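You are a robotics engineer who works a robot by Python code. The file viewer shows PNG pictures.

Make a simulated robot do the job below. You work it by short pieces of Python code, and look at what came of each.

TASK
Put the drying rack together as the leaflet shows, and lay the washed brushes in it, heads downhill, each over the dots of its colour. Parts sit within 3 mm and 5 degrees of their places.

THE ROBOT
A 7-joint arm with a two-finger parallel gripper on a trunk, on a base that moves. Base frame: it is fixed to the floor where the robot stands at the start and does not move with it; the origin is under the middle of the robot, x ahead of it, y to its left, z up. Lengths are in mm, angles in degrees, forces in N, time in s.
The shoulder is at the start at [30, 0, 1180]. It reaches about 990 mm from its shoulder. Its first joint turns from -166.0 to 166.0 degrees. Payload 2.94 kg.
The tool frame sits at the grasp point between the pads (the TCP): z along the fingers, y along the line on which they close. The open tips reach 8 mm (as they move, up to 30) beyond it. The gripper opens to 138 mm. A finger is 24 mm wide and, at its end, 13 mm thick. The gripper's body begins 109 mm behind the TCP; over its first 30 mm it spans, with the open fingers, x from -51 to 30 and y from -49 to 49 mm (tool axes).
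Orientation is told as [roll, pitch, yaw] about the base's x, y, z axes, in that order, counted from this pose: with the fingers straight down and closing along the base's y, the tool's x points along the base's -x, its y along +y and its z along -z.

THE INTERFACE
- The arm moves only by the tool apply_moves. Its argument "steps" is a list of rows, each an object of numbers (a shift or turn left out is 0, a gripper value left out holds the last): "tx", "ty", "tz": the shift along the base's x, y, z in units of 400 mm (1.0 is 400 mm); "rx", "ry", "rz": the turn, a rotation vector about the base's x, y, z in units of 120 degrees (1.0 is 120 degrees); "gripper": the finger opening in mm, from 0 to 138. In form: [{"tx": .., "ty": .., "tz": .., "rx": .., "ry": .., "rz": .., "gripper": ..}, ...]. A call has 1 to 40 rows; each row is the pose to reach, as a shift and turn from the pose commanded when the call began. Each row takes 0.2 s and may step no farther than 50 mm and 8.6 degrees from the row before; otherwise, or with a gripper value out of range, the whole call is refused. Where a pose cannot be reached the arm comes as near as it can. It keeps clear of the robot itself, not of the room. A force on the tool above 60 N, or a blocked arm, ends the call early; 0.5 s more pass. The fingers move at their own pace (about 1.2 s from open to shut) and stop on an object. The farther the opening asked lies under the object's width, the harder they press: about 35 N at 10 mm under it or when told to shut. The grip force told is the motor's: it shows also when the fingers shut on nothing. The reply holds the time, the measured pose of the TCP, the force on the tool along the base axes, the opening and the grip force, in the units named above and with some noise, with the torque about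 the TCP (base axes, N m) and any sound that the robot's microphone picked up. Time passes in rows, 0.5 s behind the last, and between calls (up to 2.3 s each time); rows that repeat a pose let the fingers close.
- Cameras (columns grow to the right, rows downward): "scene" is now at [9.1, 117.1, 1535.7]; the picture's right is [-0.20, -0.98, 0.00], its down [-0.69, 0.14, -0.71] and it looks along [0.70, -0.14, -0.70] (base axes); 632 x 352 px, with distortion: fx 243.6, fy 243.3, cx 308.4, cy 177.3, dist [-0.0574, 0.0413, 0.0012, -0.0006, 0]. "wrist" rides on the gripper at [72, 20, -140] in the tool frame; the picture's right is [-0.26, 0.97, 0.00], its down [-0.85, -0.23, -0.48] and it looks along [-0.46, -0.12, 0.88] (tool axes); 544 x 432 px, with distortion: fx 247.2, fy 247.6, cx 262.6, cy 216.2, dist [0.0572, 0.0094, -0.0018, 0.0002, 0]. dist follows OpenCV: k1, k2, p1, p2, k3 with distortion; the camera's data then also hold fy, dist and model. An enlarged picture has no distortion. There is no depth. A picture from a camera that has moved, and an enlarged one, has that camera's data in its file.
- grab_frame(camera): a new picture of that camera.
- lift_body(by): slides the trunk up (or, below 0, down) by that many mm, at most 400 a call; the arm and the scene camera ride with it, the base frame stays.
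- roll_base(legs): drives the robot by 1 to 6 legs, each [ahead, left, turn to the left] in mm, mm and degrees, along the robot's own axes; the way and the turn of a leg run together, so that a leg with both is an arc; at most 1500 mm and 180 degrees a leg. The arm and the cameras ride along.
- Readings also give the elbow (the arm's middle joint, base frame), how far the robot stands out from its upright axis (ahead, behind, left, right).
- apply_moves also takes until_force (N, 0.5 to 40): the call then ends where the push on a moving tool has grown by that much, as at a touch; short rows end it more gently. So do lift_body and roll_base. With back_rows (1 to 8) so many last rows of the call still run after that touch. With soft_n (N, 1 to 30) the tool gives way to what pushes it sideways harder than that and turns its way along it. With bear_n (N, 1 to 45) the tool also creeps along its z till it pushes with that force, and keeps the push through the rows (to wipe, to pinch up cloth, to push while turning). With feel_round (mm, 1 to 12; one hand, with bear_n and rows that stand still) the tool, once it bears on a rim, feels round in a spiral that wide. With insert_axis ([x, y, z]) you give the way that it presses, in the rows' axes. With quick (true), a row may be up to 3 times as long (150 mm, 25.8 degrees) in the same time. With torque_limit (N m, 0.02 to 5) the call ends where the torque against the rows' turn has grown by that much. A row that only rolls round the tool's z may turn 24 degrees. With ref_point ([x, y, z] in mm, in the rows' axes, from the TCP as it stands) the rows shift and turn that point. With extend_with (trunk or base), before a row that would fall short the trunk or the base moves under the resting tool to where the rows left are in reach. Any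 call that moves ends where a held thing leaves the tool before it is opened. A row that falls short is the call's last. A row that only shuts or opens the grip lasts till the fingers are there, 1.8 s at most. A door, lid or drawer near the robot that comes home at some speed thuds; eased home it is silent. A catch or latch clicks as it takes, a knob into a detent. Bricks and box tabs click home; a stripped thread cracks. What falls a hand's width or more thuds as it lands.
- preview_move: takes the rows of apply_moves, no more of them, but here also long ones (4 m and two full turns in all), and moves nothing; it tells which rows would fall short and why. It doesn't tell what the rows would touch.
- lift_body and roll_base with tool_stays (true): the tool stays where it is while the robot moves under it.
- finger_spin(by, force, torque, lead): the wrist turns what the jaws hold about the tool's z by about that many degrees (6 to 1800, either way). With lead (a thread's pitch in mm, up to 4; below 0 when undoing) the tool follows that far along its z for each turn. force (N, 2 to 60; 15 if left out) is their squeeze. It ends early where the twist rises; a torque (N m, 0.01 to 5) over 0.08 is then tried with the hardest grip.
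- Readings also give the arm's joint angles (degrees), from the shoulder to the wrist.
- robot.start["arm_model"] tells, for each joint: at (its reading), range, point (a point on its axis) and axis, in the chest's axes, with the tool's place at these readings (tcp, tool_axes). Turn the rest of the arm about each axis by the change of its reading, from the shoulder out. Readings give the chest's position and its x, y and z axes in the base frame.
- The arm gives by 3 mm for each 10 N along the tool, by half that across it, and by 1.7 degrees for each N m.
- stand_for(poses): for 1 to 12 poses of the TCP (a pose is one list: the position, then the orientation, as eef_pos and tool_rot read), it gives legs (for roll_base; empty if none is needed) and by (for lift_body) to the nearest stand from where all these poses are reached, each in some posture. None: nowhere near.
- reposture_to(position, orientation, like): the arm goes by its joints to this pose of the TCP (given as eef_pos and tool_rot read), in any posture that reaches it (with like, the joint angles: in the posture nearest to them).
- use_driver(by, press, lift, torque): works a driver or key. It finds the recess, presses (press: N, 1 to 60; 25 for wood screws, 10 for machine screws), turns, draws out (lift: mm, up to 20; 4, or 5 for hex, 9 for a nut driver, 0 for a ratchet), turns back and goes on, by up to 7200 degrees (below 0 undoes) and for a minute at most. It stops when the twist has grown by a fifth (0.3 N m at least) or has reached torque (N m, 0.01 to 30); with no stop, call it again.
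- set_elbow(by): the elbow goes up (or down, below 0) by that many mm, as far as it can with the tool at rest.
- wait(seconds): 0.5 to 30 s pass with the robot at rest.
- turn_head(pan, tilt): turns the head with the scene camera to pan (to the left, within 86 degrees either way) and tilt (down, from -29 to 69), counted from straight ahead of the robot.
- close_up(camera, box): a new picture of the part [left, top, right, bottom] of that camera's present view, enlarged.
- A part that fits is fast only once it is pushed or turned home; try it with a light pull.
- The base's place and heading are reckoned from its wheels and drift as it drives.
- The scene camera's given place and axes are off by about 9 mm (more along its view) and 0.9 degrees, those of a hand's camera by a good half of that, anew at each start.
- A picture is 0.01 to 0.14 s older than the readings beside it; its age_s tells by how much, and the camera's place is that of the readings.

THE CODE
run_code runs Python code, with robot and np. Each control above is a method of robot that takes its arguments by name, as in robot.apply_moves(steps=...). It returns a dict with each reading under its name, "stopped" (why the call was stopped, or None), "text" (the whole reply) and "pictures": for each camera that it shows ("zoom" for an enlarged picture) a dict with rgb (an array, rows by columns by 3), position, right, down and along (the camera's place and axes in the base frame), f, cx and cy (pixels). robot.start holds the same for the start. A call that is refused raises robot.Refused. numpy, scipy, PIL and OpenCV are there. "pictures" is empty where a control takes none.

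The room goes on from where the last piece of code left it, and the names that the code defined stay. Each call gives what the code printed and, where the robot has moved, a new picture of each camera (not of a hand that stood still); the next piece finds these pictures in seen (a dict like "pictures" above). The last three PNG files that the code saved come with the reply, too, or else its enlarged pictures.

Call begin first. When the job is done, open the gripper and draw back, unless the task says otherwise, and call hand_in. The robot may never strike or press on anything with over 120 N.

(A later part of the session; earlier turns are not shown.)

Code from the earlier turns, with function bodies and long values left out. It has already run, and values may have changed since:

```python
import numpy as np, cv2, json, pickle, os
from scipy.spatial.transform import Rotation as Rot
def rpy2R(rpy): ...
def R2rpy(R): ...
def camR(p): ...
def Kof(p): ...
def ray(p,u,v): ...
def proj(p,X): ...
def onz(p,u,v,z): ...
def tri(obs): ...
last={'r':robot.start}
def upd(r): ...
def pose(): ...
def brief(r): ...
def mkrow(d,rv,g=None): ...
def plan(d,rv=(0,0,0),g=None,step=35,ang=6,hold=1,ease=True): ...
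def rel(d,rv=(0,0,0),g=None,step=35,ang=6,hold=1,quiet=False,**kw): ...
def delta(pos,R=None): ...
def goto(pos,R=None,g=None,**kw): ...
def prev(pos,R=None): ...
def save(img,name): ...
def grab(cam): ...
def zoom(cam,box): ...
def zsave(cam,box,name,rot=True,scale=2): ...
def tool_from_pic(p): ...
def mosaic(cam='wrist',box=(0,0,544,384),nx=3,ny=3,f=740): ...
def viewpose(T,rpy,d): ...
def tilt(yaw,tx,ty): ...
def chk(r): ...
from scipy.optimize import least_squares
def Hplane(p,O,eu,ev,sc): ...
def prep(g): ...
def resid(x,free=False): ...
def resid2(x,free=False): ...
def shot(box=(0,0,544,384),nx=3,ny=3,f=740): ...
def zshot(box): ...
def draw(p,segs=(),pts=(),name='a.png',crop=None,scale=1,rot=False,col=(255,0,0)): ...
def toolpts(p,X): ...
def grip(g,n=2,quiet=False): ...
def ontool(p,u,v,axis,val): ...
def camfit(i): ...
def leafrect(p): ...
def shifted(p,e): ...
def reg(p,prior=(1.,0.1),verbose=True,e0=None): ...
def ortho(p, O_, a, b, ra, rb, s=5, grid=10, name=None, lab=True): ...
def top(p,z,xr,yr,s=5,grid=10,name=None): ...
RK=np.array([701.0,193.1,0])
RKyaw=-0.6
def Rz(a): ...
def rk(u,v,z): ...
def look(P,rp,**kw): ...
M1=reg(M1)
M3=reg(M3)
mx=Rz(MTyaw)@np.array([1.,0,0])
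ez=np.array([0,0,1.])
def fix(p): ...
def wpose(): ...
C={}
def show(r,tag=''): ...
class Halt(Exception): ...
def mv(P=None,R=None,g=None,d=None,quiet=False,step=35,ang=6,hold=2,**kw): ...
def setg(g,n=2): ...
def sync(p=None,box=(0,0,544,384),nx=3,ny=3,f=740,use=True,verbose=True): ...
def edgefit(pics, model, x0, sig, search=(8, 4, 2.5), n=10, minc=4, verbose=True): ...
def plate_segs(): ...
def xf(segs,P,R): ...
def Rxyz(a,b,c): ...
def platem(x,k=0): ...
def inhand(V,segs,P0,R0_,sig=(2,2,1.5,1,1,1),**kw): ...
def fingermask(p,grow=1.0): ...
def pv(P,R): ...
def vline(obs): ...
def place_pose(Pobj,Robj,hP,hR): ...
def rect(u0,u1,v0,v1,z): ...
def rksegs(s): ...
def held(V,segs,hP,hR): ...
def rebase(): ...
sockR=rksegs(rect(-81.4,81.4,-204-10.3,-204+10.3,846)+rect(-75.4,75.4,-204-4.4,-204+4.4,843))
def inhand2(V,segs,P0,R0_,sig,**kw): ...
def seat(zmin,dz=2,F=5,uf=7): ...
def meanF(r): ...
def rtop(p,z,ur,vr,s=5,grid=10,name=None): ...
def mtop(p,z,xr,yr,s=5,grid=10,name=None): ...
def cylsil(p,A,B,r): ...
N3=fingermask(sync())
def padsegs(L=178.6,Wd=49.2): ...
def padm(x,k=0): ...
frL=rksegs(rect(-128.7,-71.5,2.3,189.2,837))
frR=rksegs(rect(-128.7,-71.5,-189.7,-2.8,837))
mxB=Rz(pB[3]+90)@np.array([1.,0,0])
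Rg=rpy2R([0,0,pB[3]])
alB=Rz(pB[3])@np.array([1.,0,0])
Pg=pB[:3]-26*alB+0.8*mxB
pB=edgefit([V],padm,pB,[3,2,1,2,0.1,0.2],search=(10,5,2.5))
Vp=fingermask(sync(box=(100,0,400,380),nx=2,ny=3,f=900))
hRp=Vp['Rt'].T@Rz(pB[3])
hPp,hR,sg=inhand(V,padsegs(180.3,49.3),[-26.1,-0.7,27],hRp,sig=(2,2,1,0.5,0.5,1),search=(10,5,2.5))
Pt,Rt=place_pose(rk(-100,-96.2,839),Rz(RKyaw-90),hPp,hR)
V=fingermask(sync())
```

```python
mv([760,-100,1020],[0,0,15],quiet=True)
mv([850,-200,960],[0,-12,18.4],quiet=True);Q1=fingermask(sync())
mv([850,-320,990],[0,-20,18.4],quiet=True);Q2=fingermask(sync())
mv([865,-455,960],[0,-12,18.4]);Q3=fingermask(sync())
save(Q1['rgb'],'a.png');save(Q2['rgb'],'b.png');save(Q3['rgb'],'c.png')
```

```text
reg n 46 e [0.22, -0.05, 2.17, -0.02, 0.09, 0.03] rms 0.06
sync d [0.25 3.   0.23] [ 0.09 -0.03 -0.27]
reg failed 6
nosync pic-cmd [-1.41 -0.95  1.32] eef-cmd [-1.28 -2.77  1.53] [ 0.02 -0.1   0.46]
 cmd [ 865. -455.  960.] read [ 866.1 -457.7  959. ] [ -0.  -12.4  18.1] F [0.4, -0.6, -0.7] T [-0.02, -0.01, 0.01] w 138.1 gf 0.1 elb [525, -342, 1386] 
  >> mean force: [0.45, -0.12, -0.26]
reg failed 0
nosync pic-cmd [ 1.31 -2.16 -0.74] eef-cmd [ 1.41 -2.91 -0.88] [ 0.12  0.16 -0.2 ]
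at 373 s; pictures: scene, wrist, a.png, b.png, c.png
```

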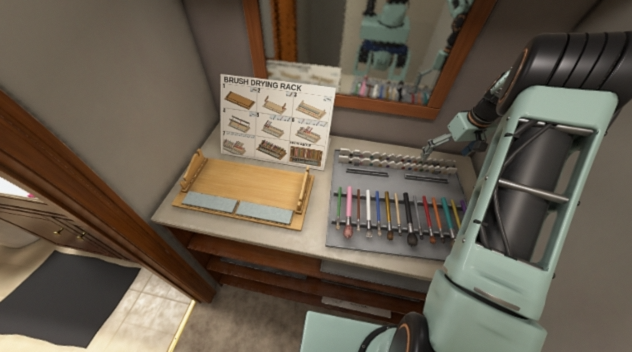

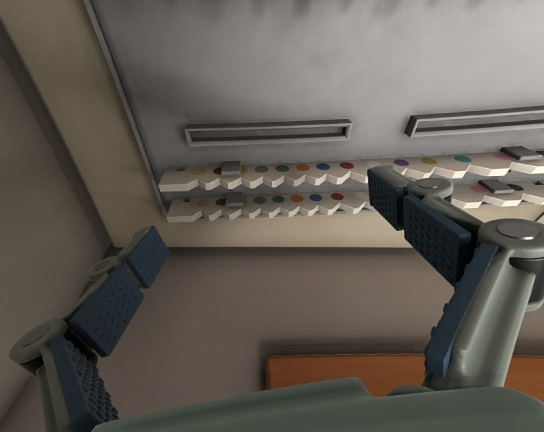

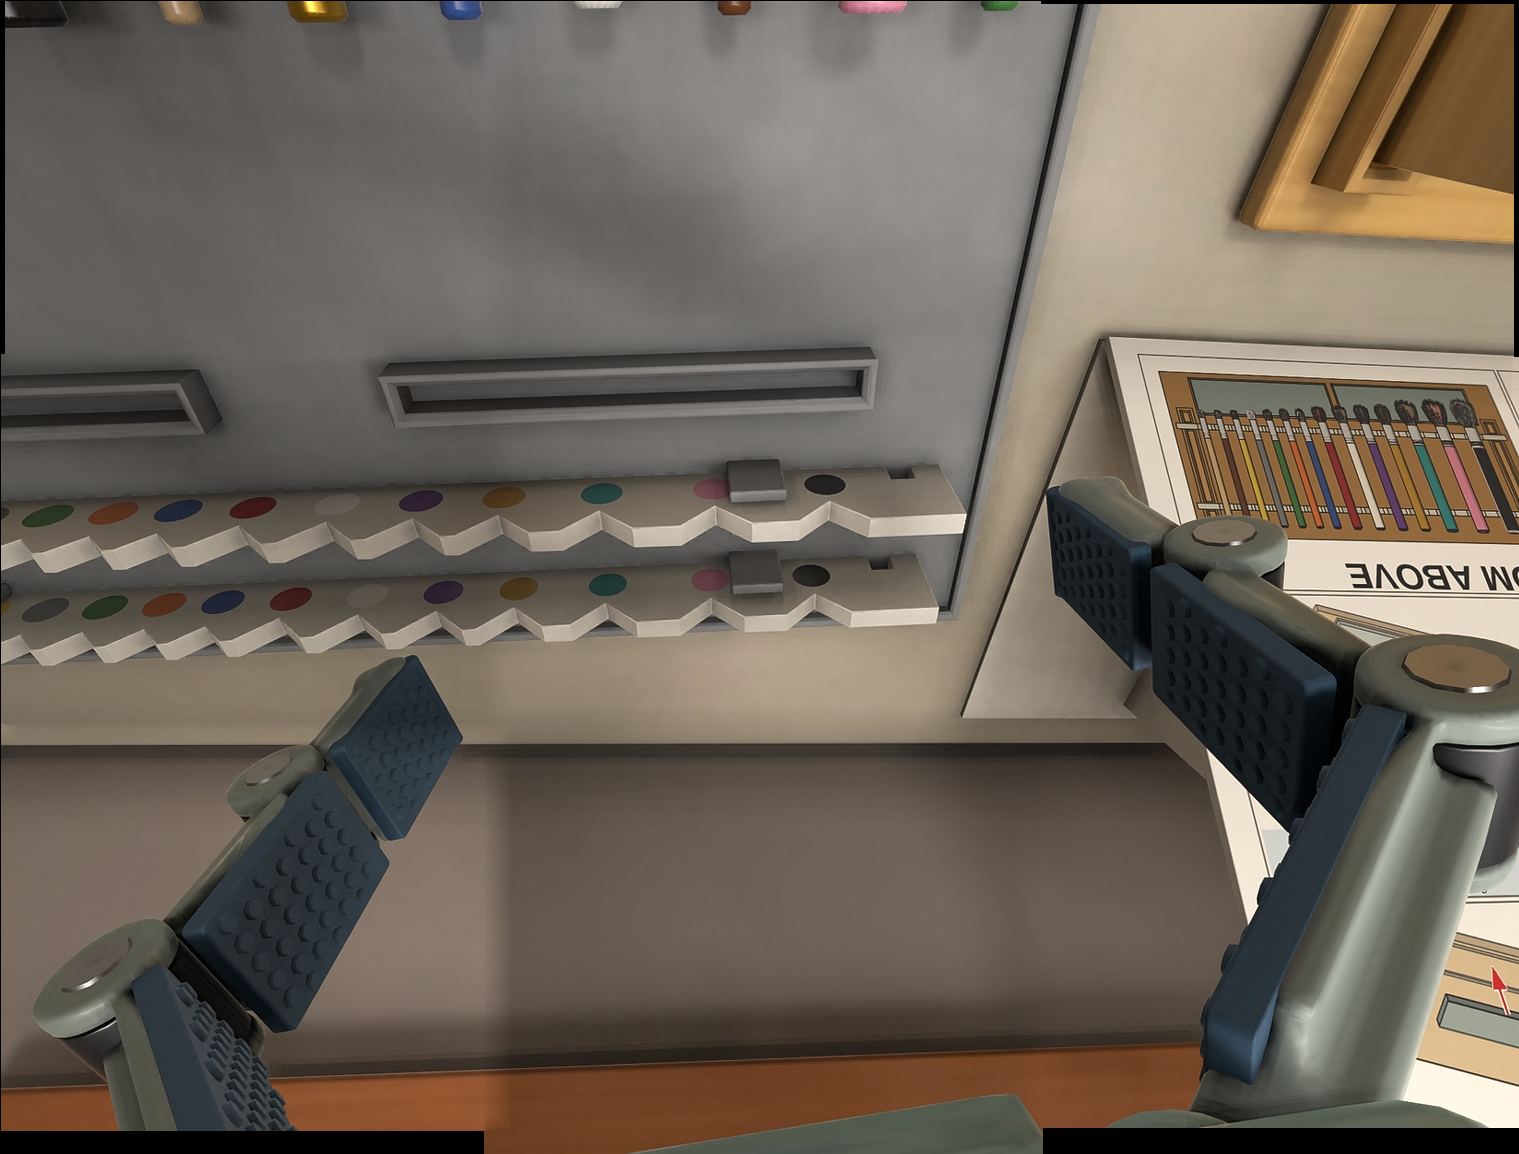

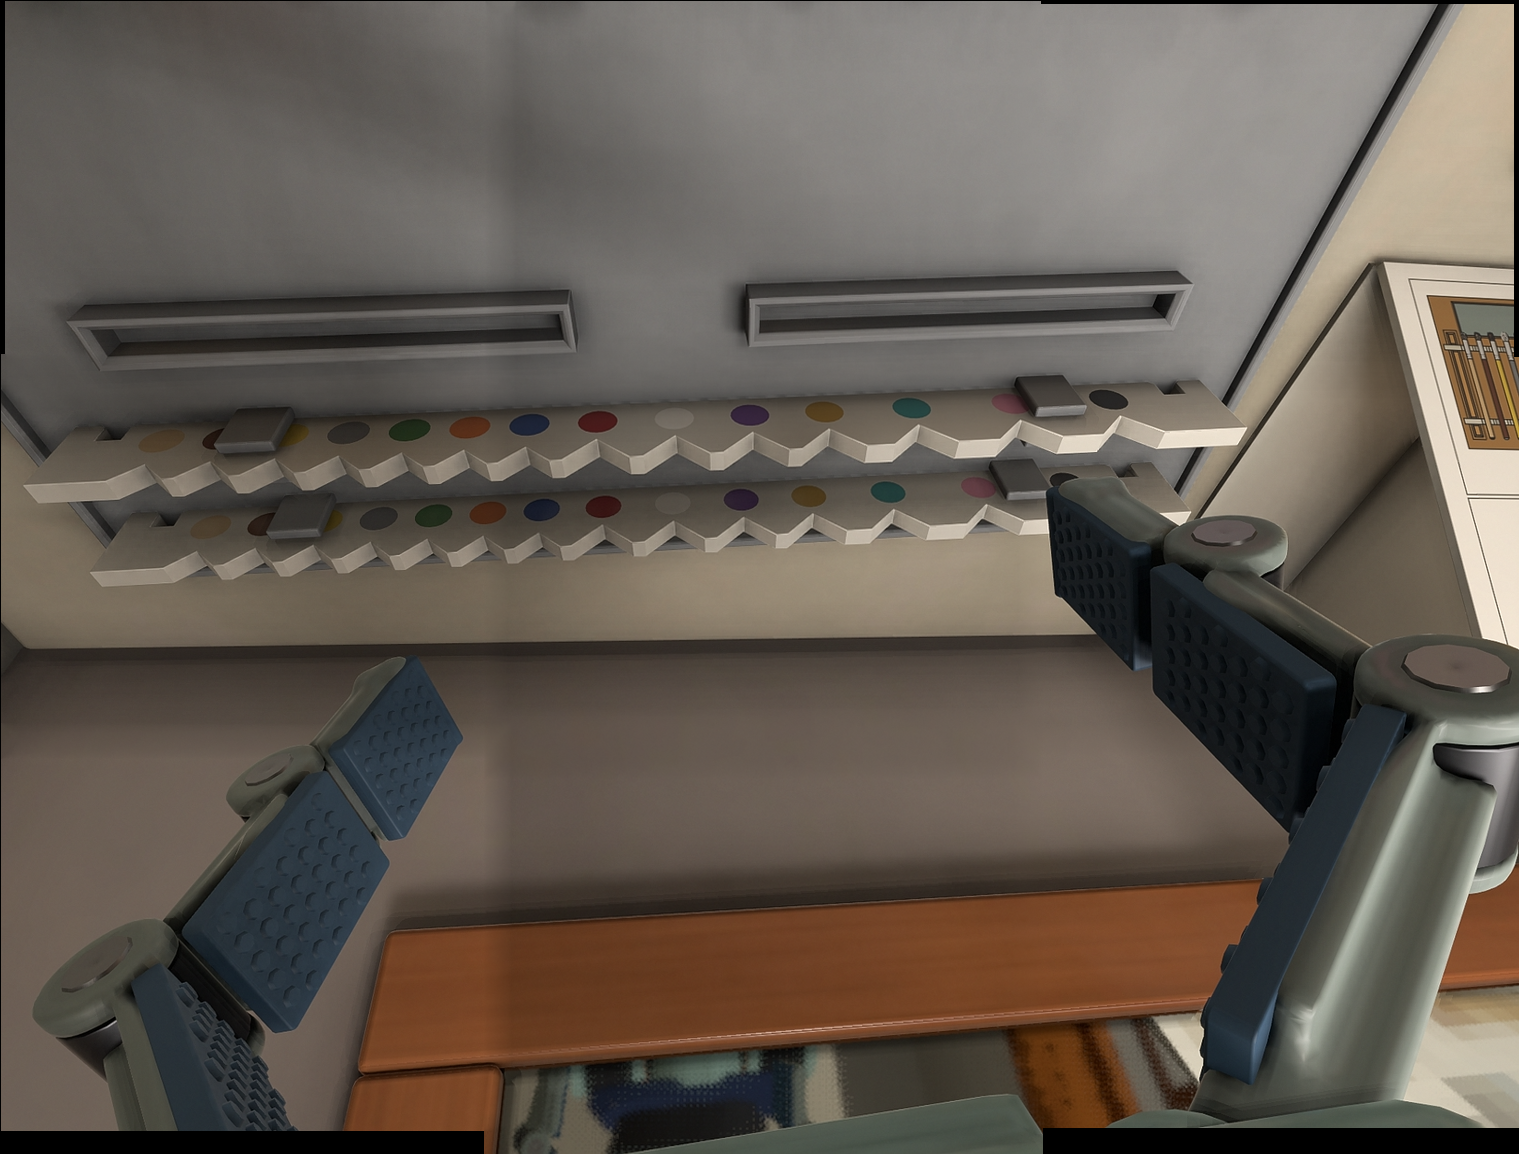

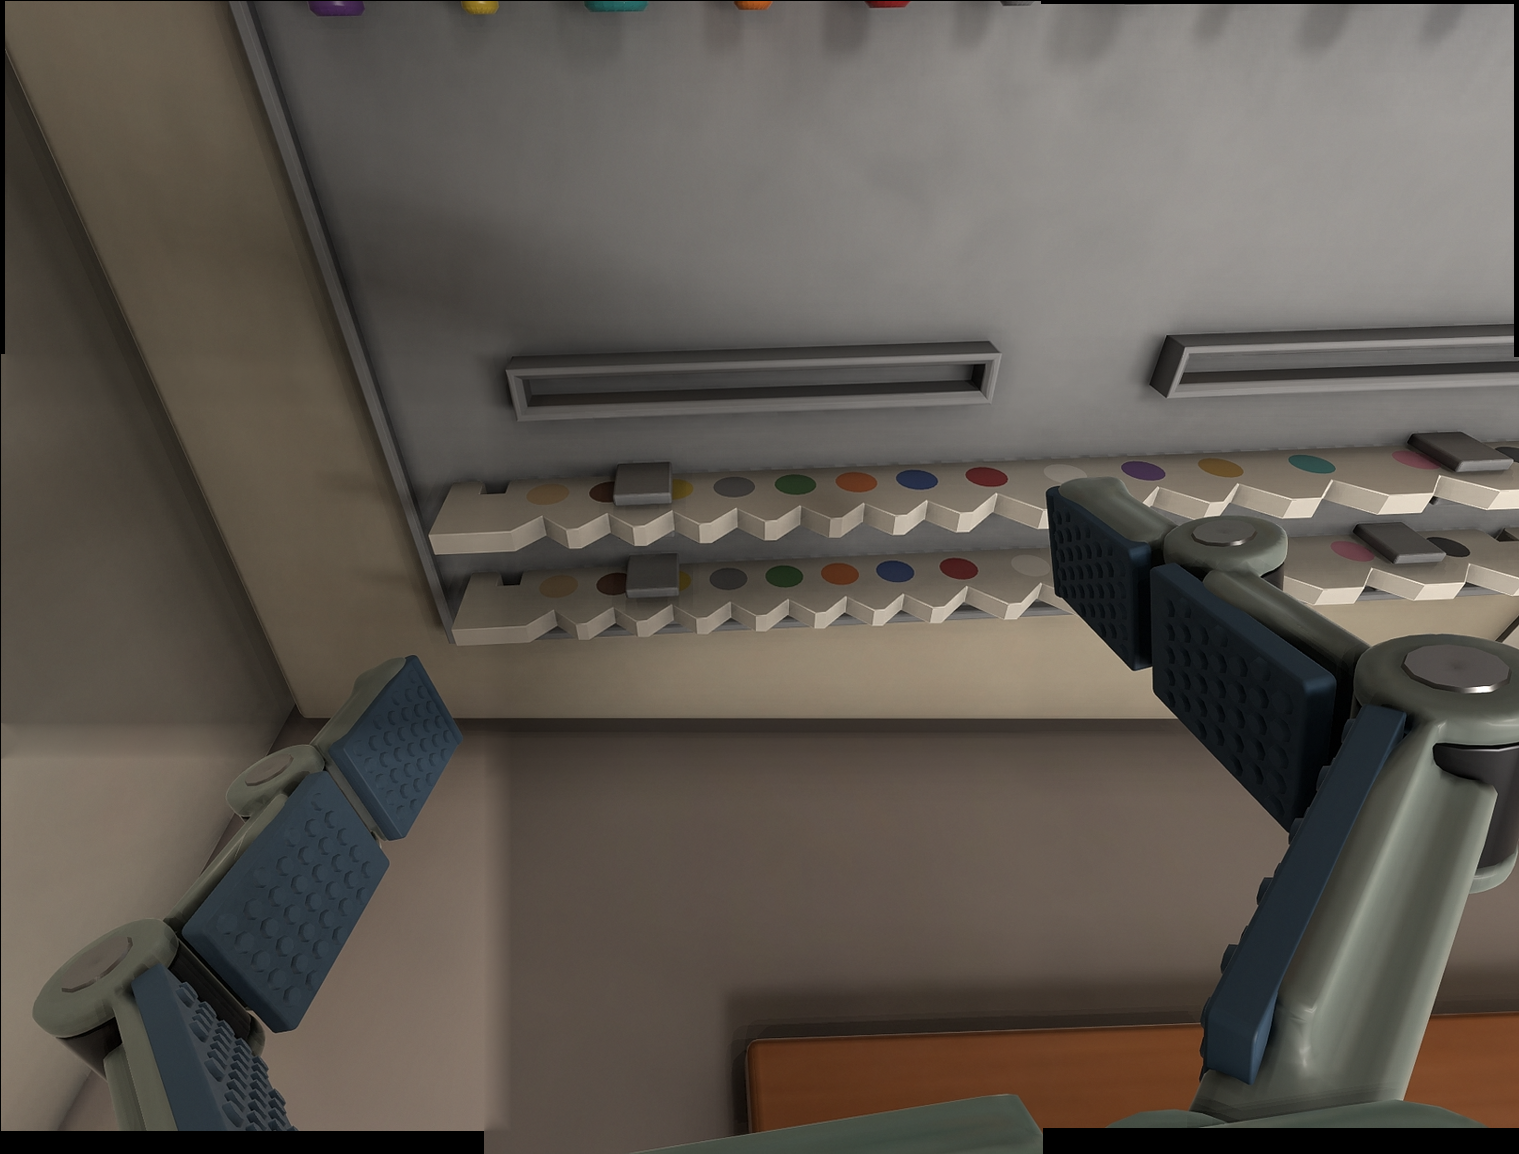

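```python
PTS={'k1':[(Q1,824,484),(Q2,1108,400),(M1,773,510),(N3,1118,737)],
't1':[(Q1,601,493),(Q2,911,408),(Q3,1311,464),(M1,594,525),(N3,947,747)],
'g1':[(Q1,504,497),(Q2,824,412),(Q3,1220,467),(N3,874,751)],
'p1':[(Q1,420,501),(Q2,749,415),(Q3,1143,470),(N3,814,755)],
'r1':[(Q1,252,508),(Q2,597,422),(Q3,986,477),(M1,322,548),(M3,567,604),(N3,693,762)],
'b1':[(Q1,178,511),(Q2,529,425),(Q3,916,480),(M1,266,553),(N3,641,765)],
'n1':[(Q1,48,516),(Q2,409,430),(Q3,795,484),(N3,551,770)],
'a1':[(Q2,161,441),(Q3,548,494)],
'k2':[(Q1,811,575),(M1,770,587),(N3,1098,803)],
't2':[(Q1,607,584),(Q2,888,492),(M1,603,601),(N3,936,812)],
'p2':[(Q1,443,592),(Q2,741,499),(M1,471,612),(N3,810,819)],
'r2':[(Q1,290,599),(Q2,603,507),(Q3,958,569),(M1,351,622),(M3,579,650),(N3,695,825)],
'n2':[(Q1,105,607),(Q2,433,515),(Q3,784,576),(M1,206,634),(N3,560,832)],
'a2':[(Q2,210,526),(Q3,558,586)],
'e1':[(Q1,965,513),(Q2,1247,428),(M1,884,523)],'e2':[(Q2,24,485),(Q3,429,535)],'e3':[(Q1,938,607),(M1,874,605)],'e4':[(Q2,91,572),(Q3,452,629)]}
def bundle(PTS,free):
    keys=list(PTS);X0=np.array([tri(PTS[k])[0] for k in keys])
    def f(x):
        e=x[:6*len(free)].reshape(-1,6);X=x[6*len(free):].reshape(-1,3)
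        sh={id(p):shifted(p,ee) for p,ee in zip(free,e)}
        out=[(proj(sh.get(id(p),p),X[i])[0]-[u,v])/0.7 for i,k in enumerate(keys) for p,u,v in PTS[k]]
        return np.r_[np.ravel(out),(e/np.array([.6,.6,.6,.1,.1,.1])).ravel()]
    s=least_squares(f,np.r_[np.zeros(6*len(free)),X0.ravel()],loss='soft_l1')
    e=s.x[:6*len(free)].reshape(-1,6);print(e,np.std(s.fun)*0.7)
    return dict(zip(keys,s.x[6*len(free):].reshape(-1,3))),[shifted(p,ee) for p,ee in zip(free,e)]
XR,(Q2b,Q3b,N3b)=bundle(PTS,[Q2,Q3,N3])
for k,v in XR.items(): print(k,v)
def linefit(P):
    P=np.array(P);a=np.polyfit(P[:,1],P[:,0],1);return a,np.degrees(np.arctan(-a[0]))
l1,y1=linefit([v for k,v in XR.items() if k[1]=='1' and k[0]!='e']);l2,y2=linefit([v for k,v in XR.items() if k[1]=='2' and k[0]!='e']);print(l1,y1,l2,y2)
yc=(XR['e1'][1]+XR['e2'][1])/2;o1=np.array([np.polyval(l1,yc),yc,0]);a1=Rz(y1)@np.array([0,1.,0])
yc=(XR['e3'][1]+XR['e4'][1])/2;o2=np.array([np.polyval(l2,yc),yc,0]);a2=Rz(y2)@np.array([0,1.,0]);print(o1,o2)
save(np.vstack([ortho(Q1,o1,a1,ez,(225,-5),(880,820),7),ortho(Q3b,o1,a1,ez,(5,-225),(880,820),7)]),'a.png')
save(np.vstack([ortho(Q1,o2,a2,ez,(225,-5),(880,820),7),ortho(Q2b,o2,a2,ez,(5,-225),(880,820),7)]),'b.png')
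```

```text
[[-0.18 -0.58 -0.63 -0.03  0.01 -0.03]
 [ 1.23 -0.04  0.32 -0.02 -0.02  0.01]
 [ 0.15 -0.15  0.4  -0.04 -0.04  0.05]] 0.40961167735328163
k1 [ 878.1  -155.89  839.85]
t1 [ 883.09 -235.66  839.54]
g1 [ 885.17 -270.01  839.48]
p1 [ 886.7  -299.12  840.02]
r1 [ 890.3  -357.03  840.06]
b1 [ 892.03 -382.42  839.87]
n1 [ 894.53 -426.25  839.93]
a1 [ 899.43 -513.72  840.76]
k2 [ 918.47 -156.4   839.89]
t2 [ 923.05 -236.2   840.21]
p2 [ 927.07 -299.38  840.05]
r2 [ 930.88 -357.49  839.92]
n2 [ 934.83 -426.71  839.92]
a2 [ 940.15 -514.61  839.91]
e1 [ 875.27 -111.55  863.41]
e2 [ 902.6  -549.54  862.94]
e3 [ 915.74 -111.71  863.05]
e4 [ 943.22 -550.01  862.68]
[ -0.06 868.93] 3.4229124997886617 [ -0.06 908.87] 3.4839426612526885
[ 888.7  -330.55    0.  ] [ 929.02 -330.86    0.  ]
at 373 s; pictures: a.png, b.png
```

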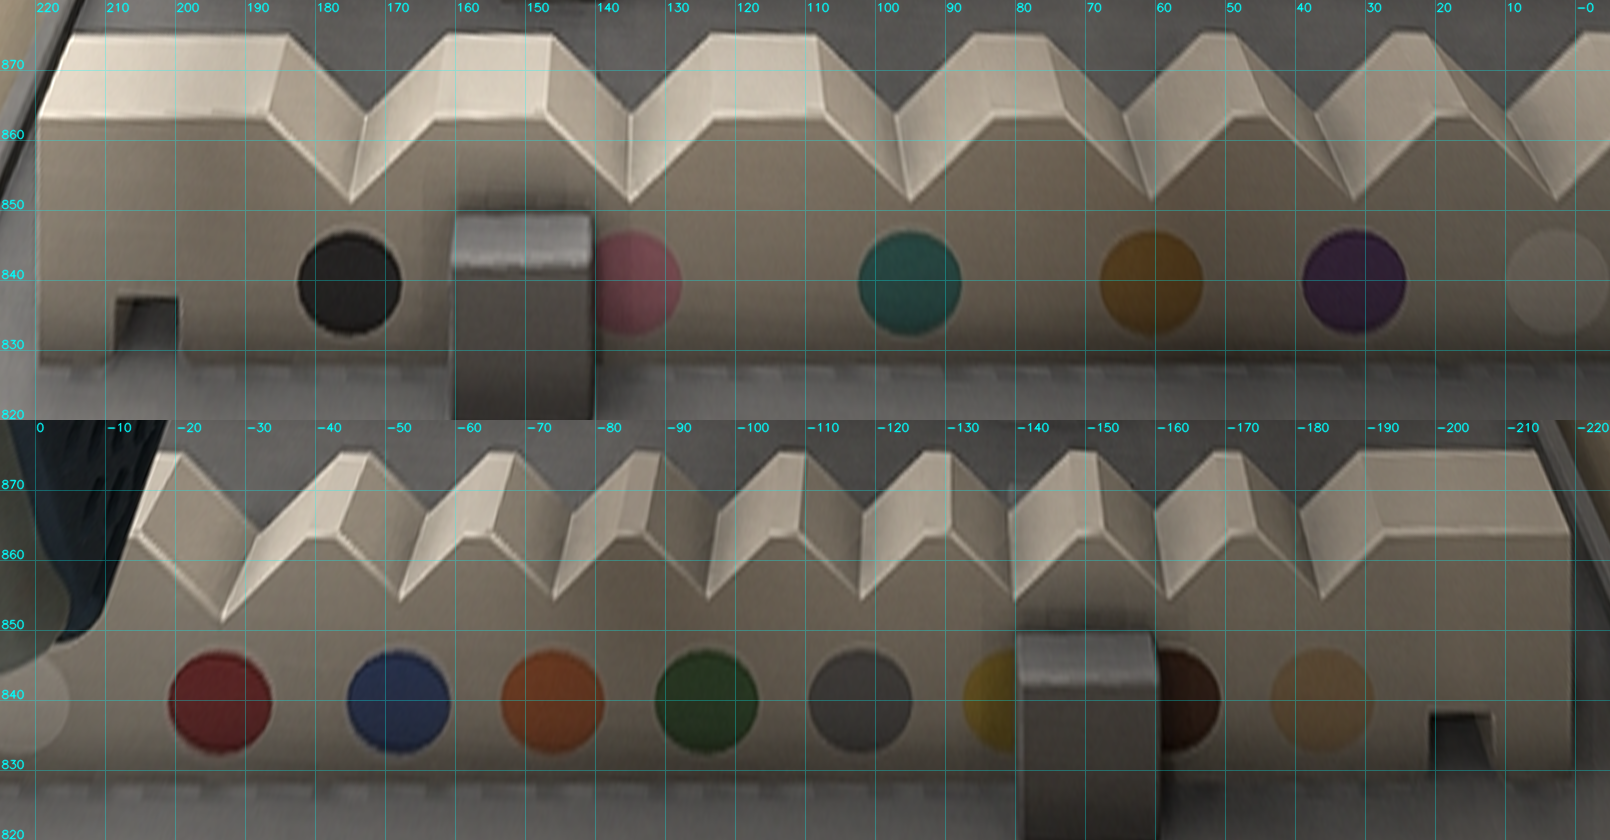

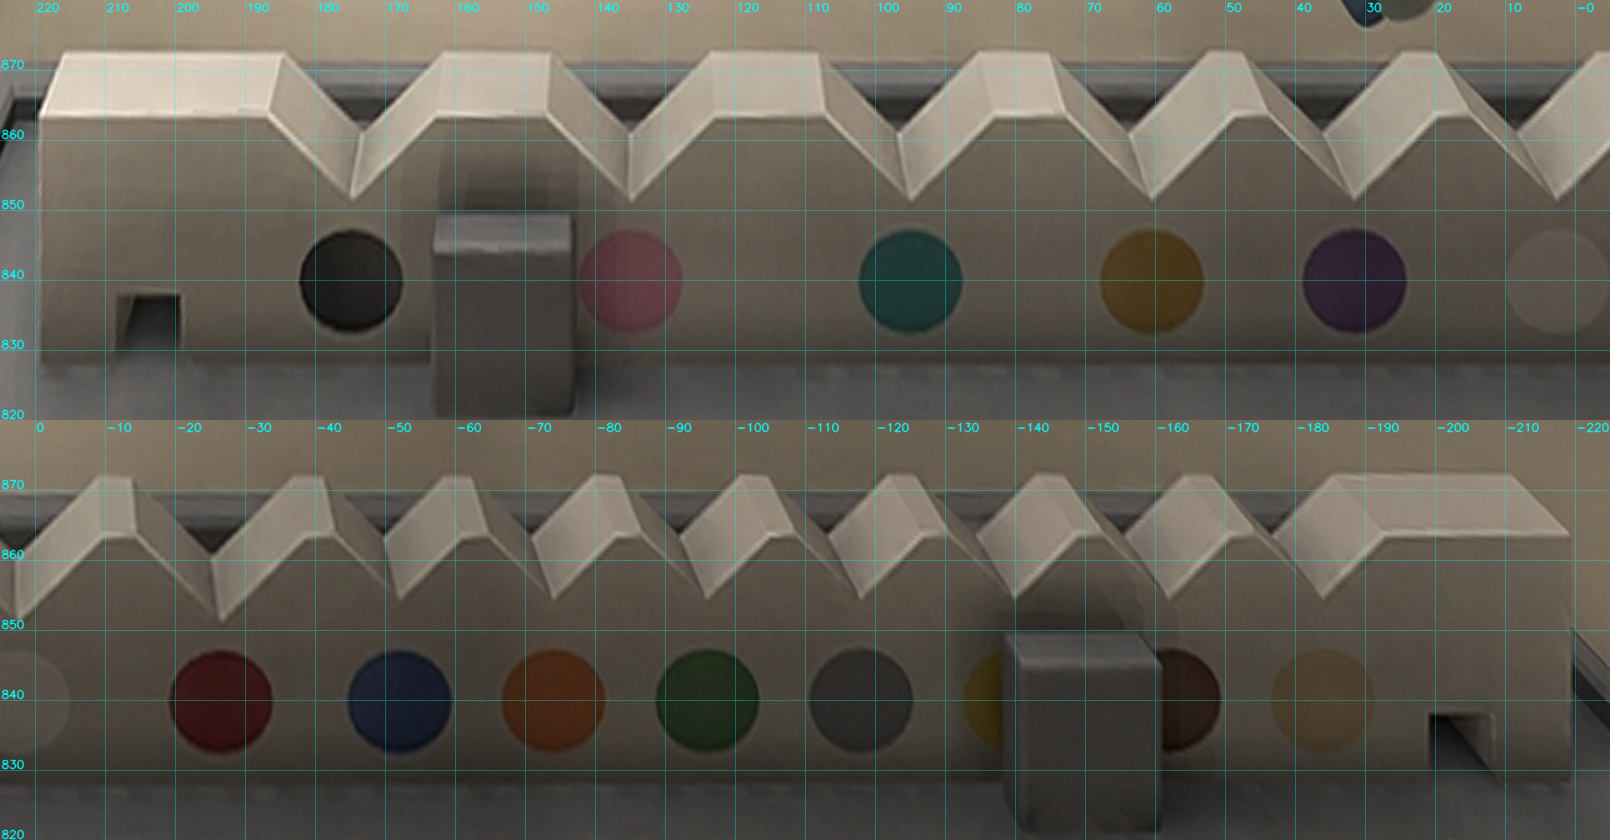

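```python
NV_=dict(black=175,pink=135,teal=95,gold=60.5,purple=31.5,white=2.5,red=-26.5,blue=-52,orange=-74,green=-96,grey=-118,yellow=-140,brown=-162,tan=-184)
ND_={k:(12 if v>-30 else 9) for k,v in NV_.items()}
RLprof=[(219.5,0)]
for k,v in NV_.items(): d=ND_[k];RLprof+=[(v+d,0),(v,-d),(v-d,0)]
RLprof+=[(-219.5,0)]
def rail_segs(t=3.9,cross=True):
    s=[]
    for (v0,z0),(v1,z1) in zip(RLprof[:-1],RLprof[1:]):
        for y in(-t,t): s.append([(-v0,y,z0),(-v1,y,z1)])
    if cross:
        for v,z in RLprof: s.append([(-v,-t,z),(-v,t,z)])
    return np.array(s,float)
RS=rail_segs()
def railm(x,k=0): return xf(RS,x[:3],Rxyz(0,x[4],x[3]))
r1=np.r_[o1[:2]+4*mx[:2],863.6,-86.55,0];r2=np.r_[o2[:2]+4*mx[:2],863.6,-86.55,0]
mv([860,-340,990],[0,0,0],g=22,quiet=True)
mv([r1[0],r1[1],960],[0,0,-86.55],quiet=True)
mv([r1[0],r1[1],905],step=20)
V=fingermask(sync(box=(130,0,400,390),nx=2,ny=3,f=900))
r1=edgefit([V],railm,r1,[2,2,1,0.5,0.1],search=(8,4,2.5));draw(V,railm(r1),name='a.png');print(V['Rt'].T@(r1[:3]-V['tcp']))
```

```text
cmd [ 892.7 -330.3  905. ] read [ 890.8 -330.4  902.4] [ -0.6  -0.1 -86.7] F [0.2, 0.0, -0.8] T [0.02, 0.02, 0.02] w 22.2 gf 0.0 elb [581, -226, 1297] 
  >> mean force: [0.07, 0.3, -0.28]
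reg failed 0
nosync pic-cmd [-0.65 -1.01 -1.63] eef-cmd [-1.7   0.01 -2.37] [-0.15  0.35 -0.06]
fit [892.03, -331.01, 863.12, -86.52, 0.02] sd [0.01, 0.02, 0.08, 0.01, 0.03] n 255 inl 244 med 0.09
[-0.28  0.35 40.55]
at 381 s; pictures: scene, wrist, a.png
```

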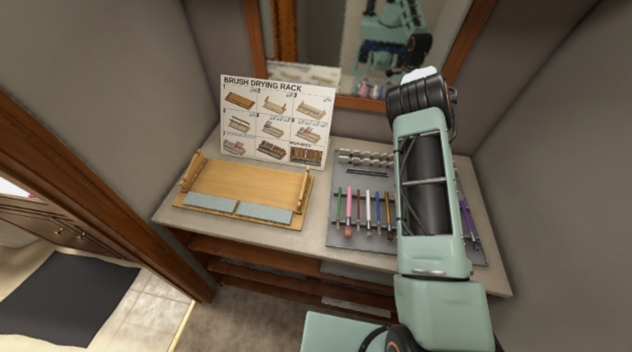

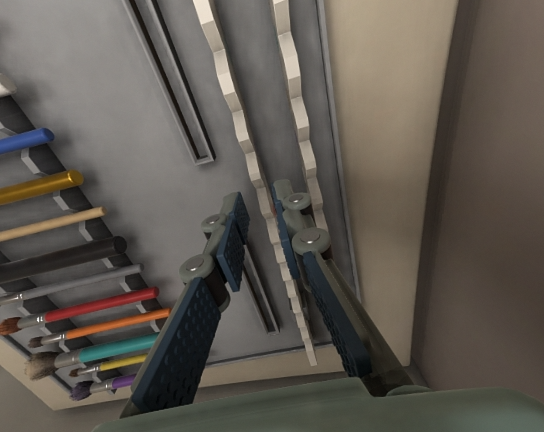

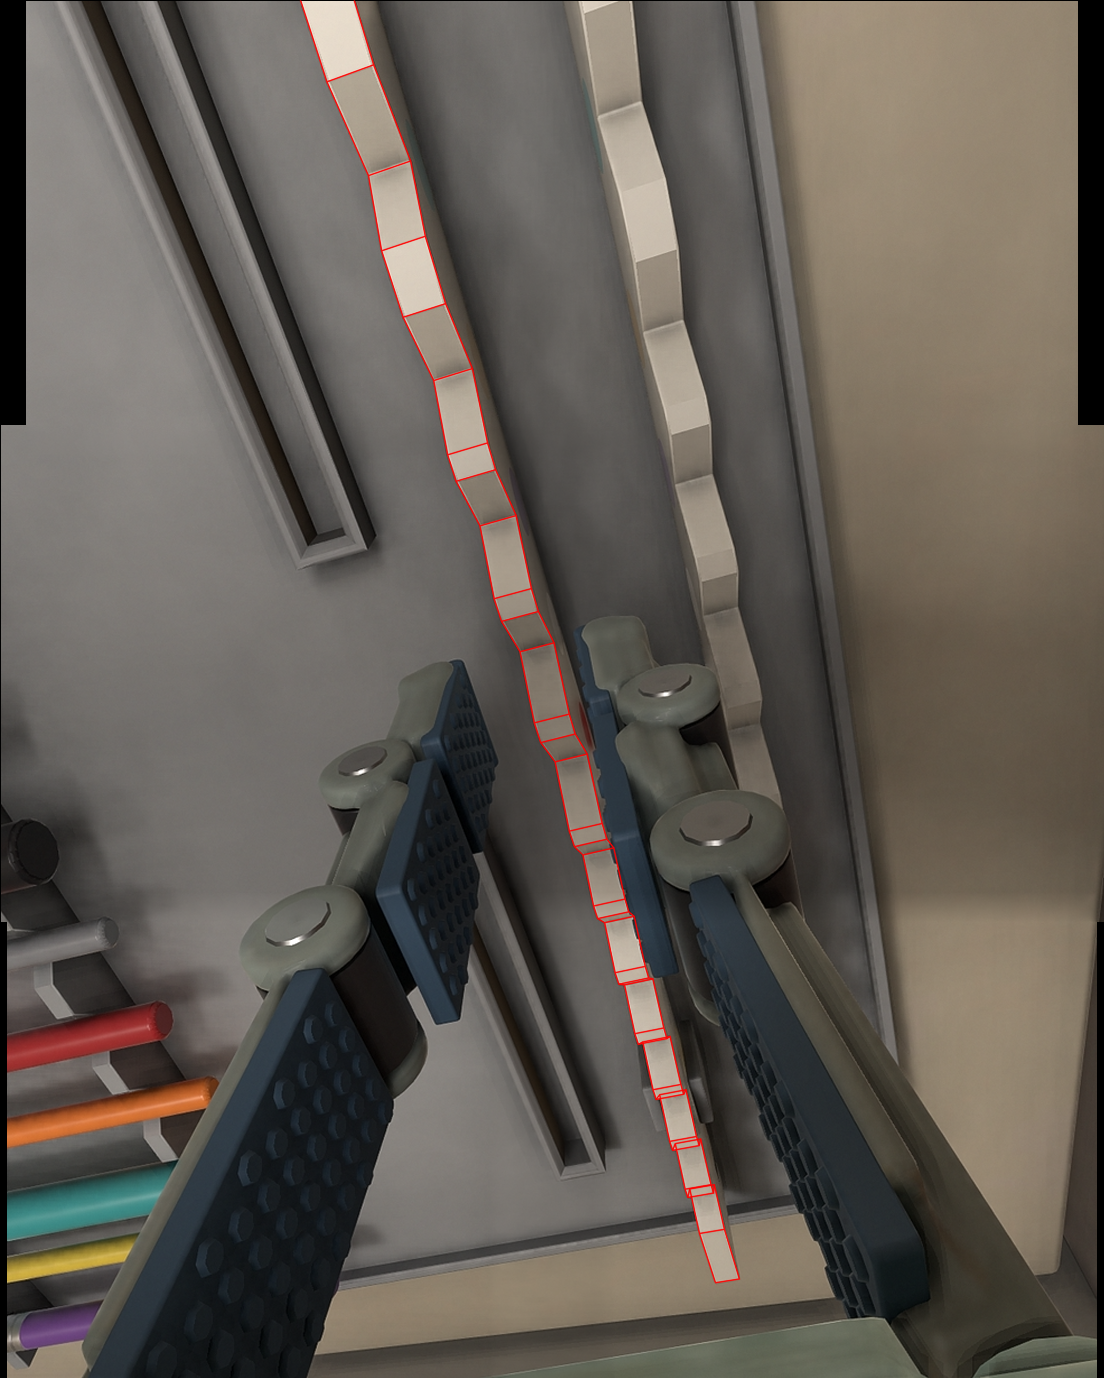

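```python
def pick_rail(r1):
    Rg=rpy2R([0,0,r1[3]]);Pg=r1[:3]+Rz(r1[3])@np.array([0,0.6,1.5])
    mv(Pg+[0,0,34],Rg,step=5,quiet=True)
    r=mv(Pg,Rg,step=5,until_force=6);assert not r['stopped']
    V=fingermask(sync(box=(130,0,400,390),nx=2,ny=3,f=900))
    x=edgefit([V],railm,r1,[2,2,2,0.5,0.3],search=(8,4,2.5));print(V['Rt'].T@(x[:3]-V['tcp']),R2rpy(V['Rt']))
    Rg=rpy2R([0,0,x[3]]);Pg=x[:3]+Rz(x[3])@np.array([0,0.6,1.5])
    if np.linalg.norm((Pg-C['P'])[:2])>0.8: mv(Pg,Rg,step=2)
    setg(12);setg(0,3)
    V=fingermask(sync(box=(130,0,400,390),nx=2,ny=3,f=900))
    hP,hR,sg=inhand(V,RS,[0,-0.5,1.5],V['Rt'].T@Rz(x[3]),sig=(2,2,2,0.3,1,1))
    r=mv(d=[0,0,28],step=4,until_force=8);assert not r['stopped']
    r=mv(d=[-15,0,50],step=15)
    V=fingermask(sync(box=(130,0,400,390),nx=2,ny=3,f=900))
    hP,hR,sg=inhand(V,RS,hP,hR,sig=(2,2,2,0.3,1,1));draw(V,sg,name='a.png')
    return hP,hR
hPr,hRr=pick_rail(r1)
```

```text
cmd [ 892.6 -331.   864.6] read [ 893.  -332.8  865. ] [ -0.1  -0.1 -86.6] F [-0.4, -0.1, 0.6] T [-0.02, -0.07, -0.02] w 22.0 gf 0.0 elb [585, -228, 1276] 
  >> mean force: [0.13, -0.13, -0.01]
reg failed 0
nosync pic-cmd [-0.38 -0.8  -1.  ] eef-cmd [ 0.25 -1.73  0.31] [-0.05 -0.12 -0.12]
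fit [891.49, -331.04, 863.06, -86.55, 0.04] sd [0.01, 0.02, 0.06, 0.01, 0.03] n 295 inl 282 med 0.12
[ 0.84 -1.05  1.33] [  0.12  -0.06 -86.64]
 cmd [ 892.1 -331.   864.6] read [ 892.8 -330.   864.5] [  0.   -0.1 -86.8] F [0.3, 0.5, -0.2] T [0.0, 0.02, 0.0] w 22.0 gf 0.2 elb [584, -227, 1277] 
  >> mean force: [-0.26, -0.03, 0.21]
grip cmd [ 892.1 -331.   864.6] read [ 891.8 -330.8  864.9] [  0.   -0.1 -86.8] F [-0.7, 0.2, -0.1] T [-0.01, 0.01, 0.04] w 12.1 gf 0.2 elb [589, -226, 1278] 
  >> mean force: [0.05, 0.01, -0.2]
grip cmd [ 892.1 -331.   864.6] read [ 891.8 -330.8  864.8] [  0.   -0.1 -86.8] F [0.3, 1.3, -0.7] T [0.02, 0.01, 0.02] w 8.2 gf 35.3 elb [589, -226, 1278] 
  >> mean force: [0.03, -0.25, 0.02]
reg failed 0
nosync pic-cmd [ 1.57 -0.81 -0.25] eef-cmd [-0.31  0.2   0.27] [-0.07 -0.24 -0.14]
fit [-0.18, -0.39, 2.28, 0.03, -0.02, 0.04] sd [0.02, 0.02, 0.06, 0.15, 0.03, 0.01] n 228 inl 214 med 0.11
 cmd [ 892.5 -331.2  892.6] read [ 892.6 -331.6  893.4] [ -0.1  -0.1 -86.8] F [0.5, 0.4, -0.4] T [-0.02, 0.01, -0.02] w 8.2 gf 35.0 elb [582, -228, 1294] 
  >> mean force: [0.11, 0.13, -0.99]
 cmd [ 877.5 -331.2  942.6] read [ 877.4 -329.7  941.8] [ -0.1  -0.1 -86.8] F [-0.4, 0.0, -1.0] T [0.0, 0.01, -0.02] w 8.2 gf 34.6 elb [562, -221, 1332] 
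  >> mean force: [-0.23, -0.03, -0.87]
reg failed 0
nosync pic-cmd [ 0.84  0.56 -1.72] eef-cmd [-0.02  1.41 -0.94] [-0.01  0.07  0.05]
fit [-0.19, -0.38, 2.28, -0.0, 0.0, 0.0] sd [0.02, 0.02, 0.05, 0.15, 0.03, 0.01] n 238 inl 222 med 0.12
at 392 s; pictures: scene, wrist, a.png
```

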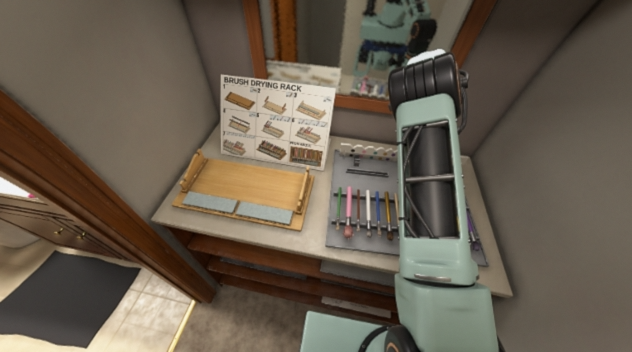

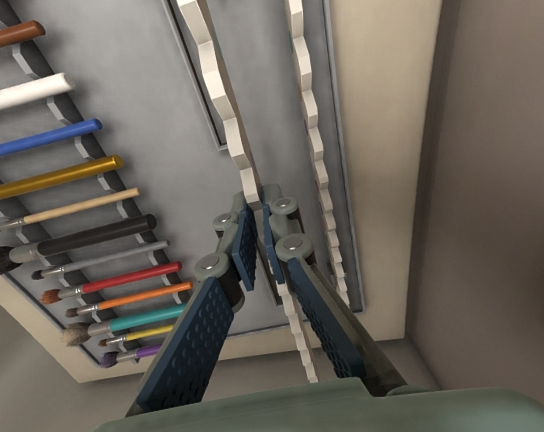

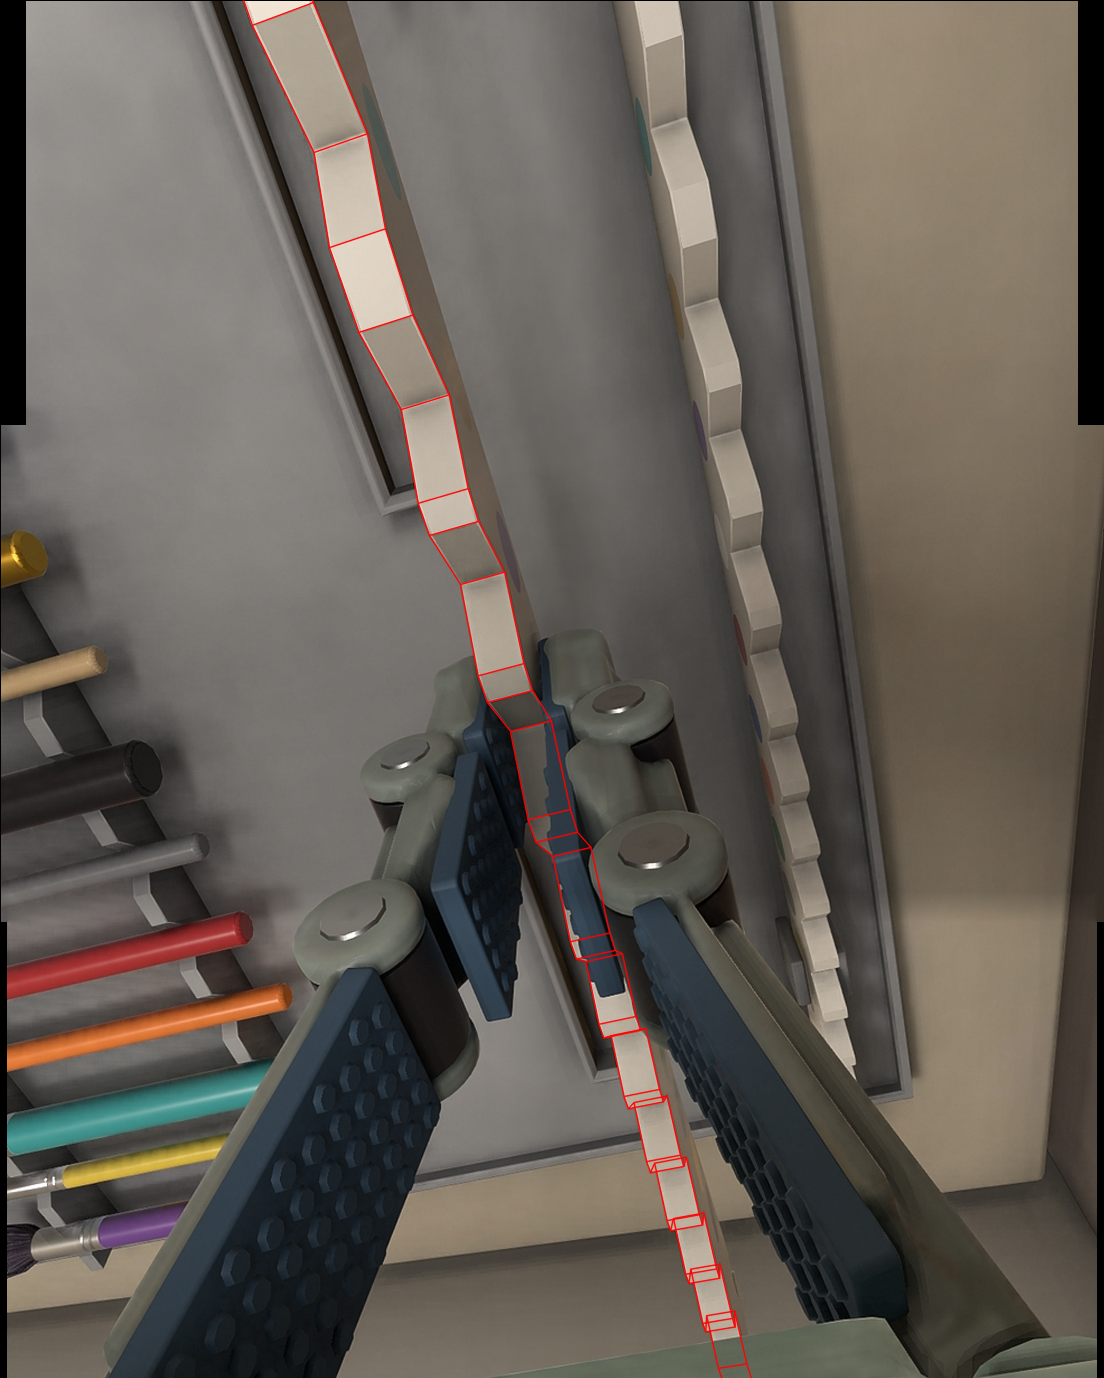

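```python
Pt,Rt=place_pose(rk(54.3,0,907),Rz(RKyaw-90),hPr,hRr);print(Pt,R2rpy(Rt))
mv([730,-300,990],Rt,quiet=True)
mv([730,190,990],Rt,step=30,quiet=True)
mv(Pt+[0,0,42],Rt,step=12);print(last['r']['joint angles'])
V=fingermask(sync(box=(60,0,544,390),nx=3,ny=3,f=800))
plR=xf(plate_segs(),rk(-0.7,-204,879),Rz(RKyaw));plL=xf(plate_segs(),rk(-0.7,204,879),Rz(RKyaw))
draw(V,list(sockR)+list(plR)+list(frL)+list(frR)+list(held(V,RS,hPr,hRr)),name='a.png');
```

```text
[755.67 192.72 909.28] [  0.27  -0.07 -90.7 ]
 cmd [755.7 192.7 951.3] read [754.1 192.4 952.6] [ -0.    0.3 -90.5] F [-0.3, 0.6, -0.7] T [0.01, -0.05, -0.01] w 8.2 gf 35.3 elb [462, 1, 1284] 
  >> mean force: [0.54, -0.36, -0.84]
[-52.2, 68.5, -32.8, 42.3, 31.6, 74.9, 120.8]
reg n 166 e [0.17, -0.63, -0.11, 0.02, -0.03, 0.07] rms 0.09
sync d [-0.67 -0.52  1.51] [ 0.3  -0.08  0.24]
at 401 s; pictures: scene, wrist, a.png
```

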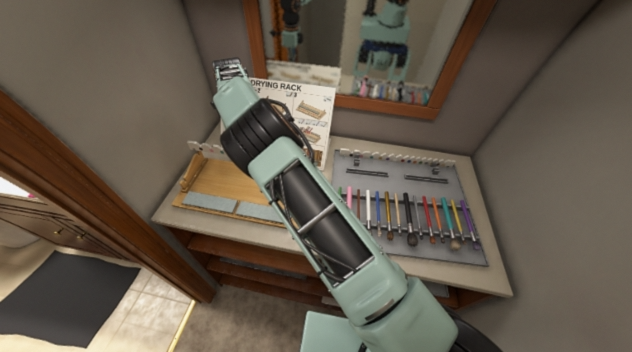

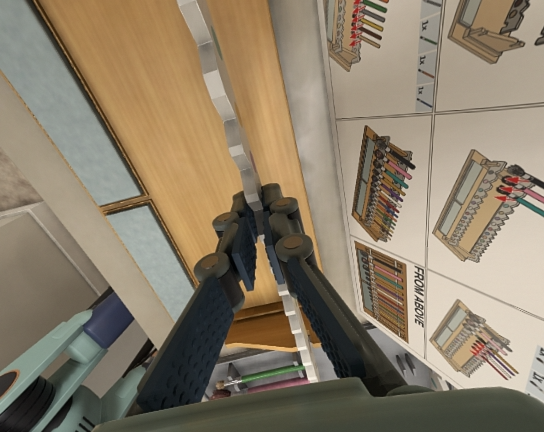

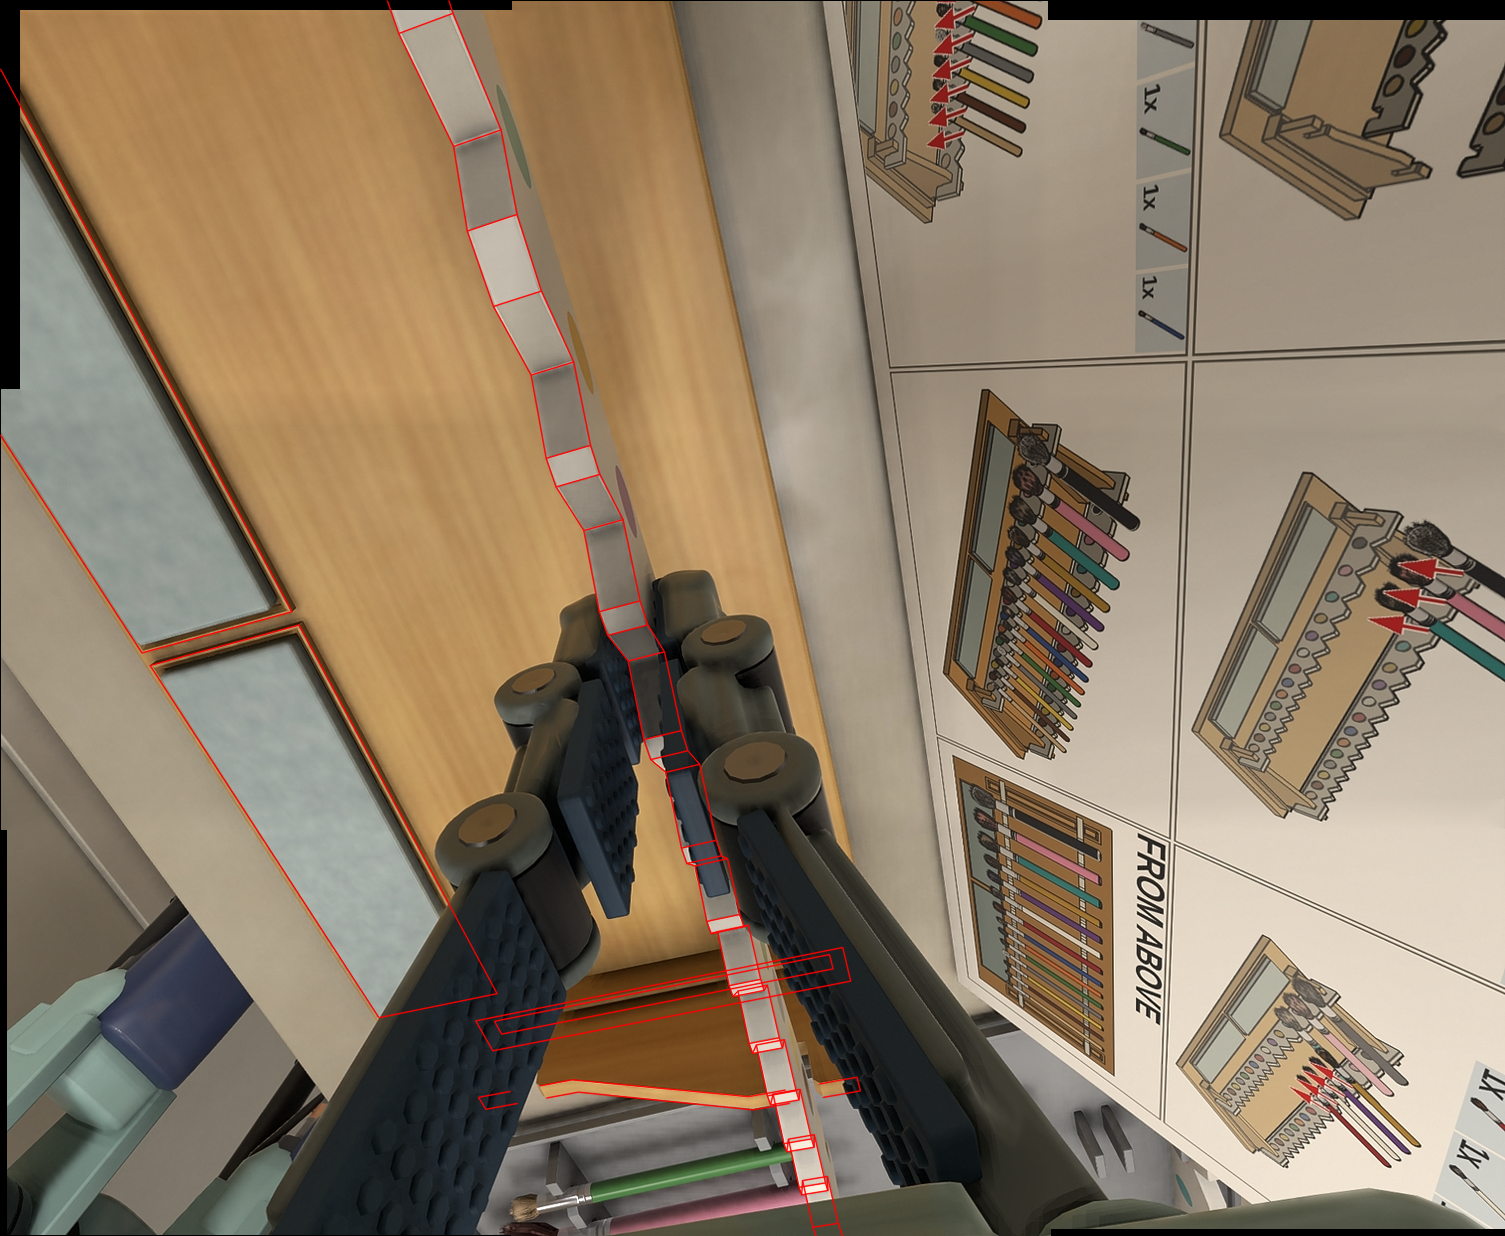

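```python
def perr(V,P,R): return np.array(P)-V['tcp'],Rot.from_matrix(R@V['Rt'].T).as_rotvec(degrees=True)
def servo(P,R,box=(300,20,544,340),nx=1,ny=2,f=600,tol=0.4,atol=0.12,n=4):
    for i in range(n):
        mv(P,R,step=4,quiet=True)
        V=sync(box=box,nx=nx,ny=ny,f=f,verbose=False)
        d,a=perr(V,P,R);print(' servo',V['err'] is not None,d.round(2),a.round(2))
        if np.abs(d).max()<tol and np.abs(a).max()<atol: break
    return V
V=servo(Pt+[0,0,31],Rt)
S=grab('scene');u,v=proj(S,rk(54,204,900))[0]
zs=zsave('scene',[u-53,v-30,u+53,v+30],'b.png',rot=False)
z=zsave('wrist',[260,300,360,385],'a.png',rot=False)
```

```text
servo True [-0.22  0.21 -0.26] [ 0.32 -0.13  0.09]
 servo True [-0.32  0.2   0.58] [-0.16 -0.23  0.09]
 servo True [ 0.26 -0.63  0.  ] [0.24 0.34 0.09]
 servo True [-0.1   0.35 -0.53] [-0.16 -0.25 -0.41]
at 407 s; pictures: scene, wrist, b.png, a.png
```

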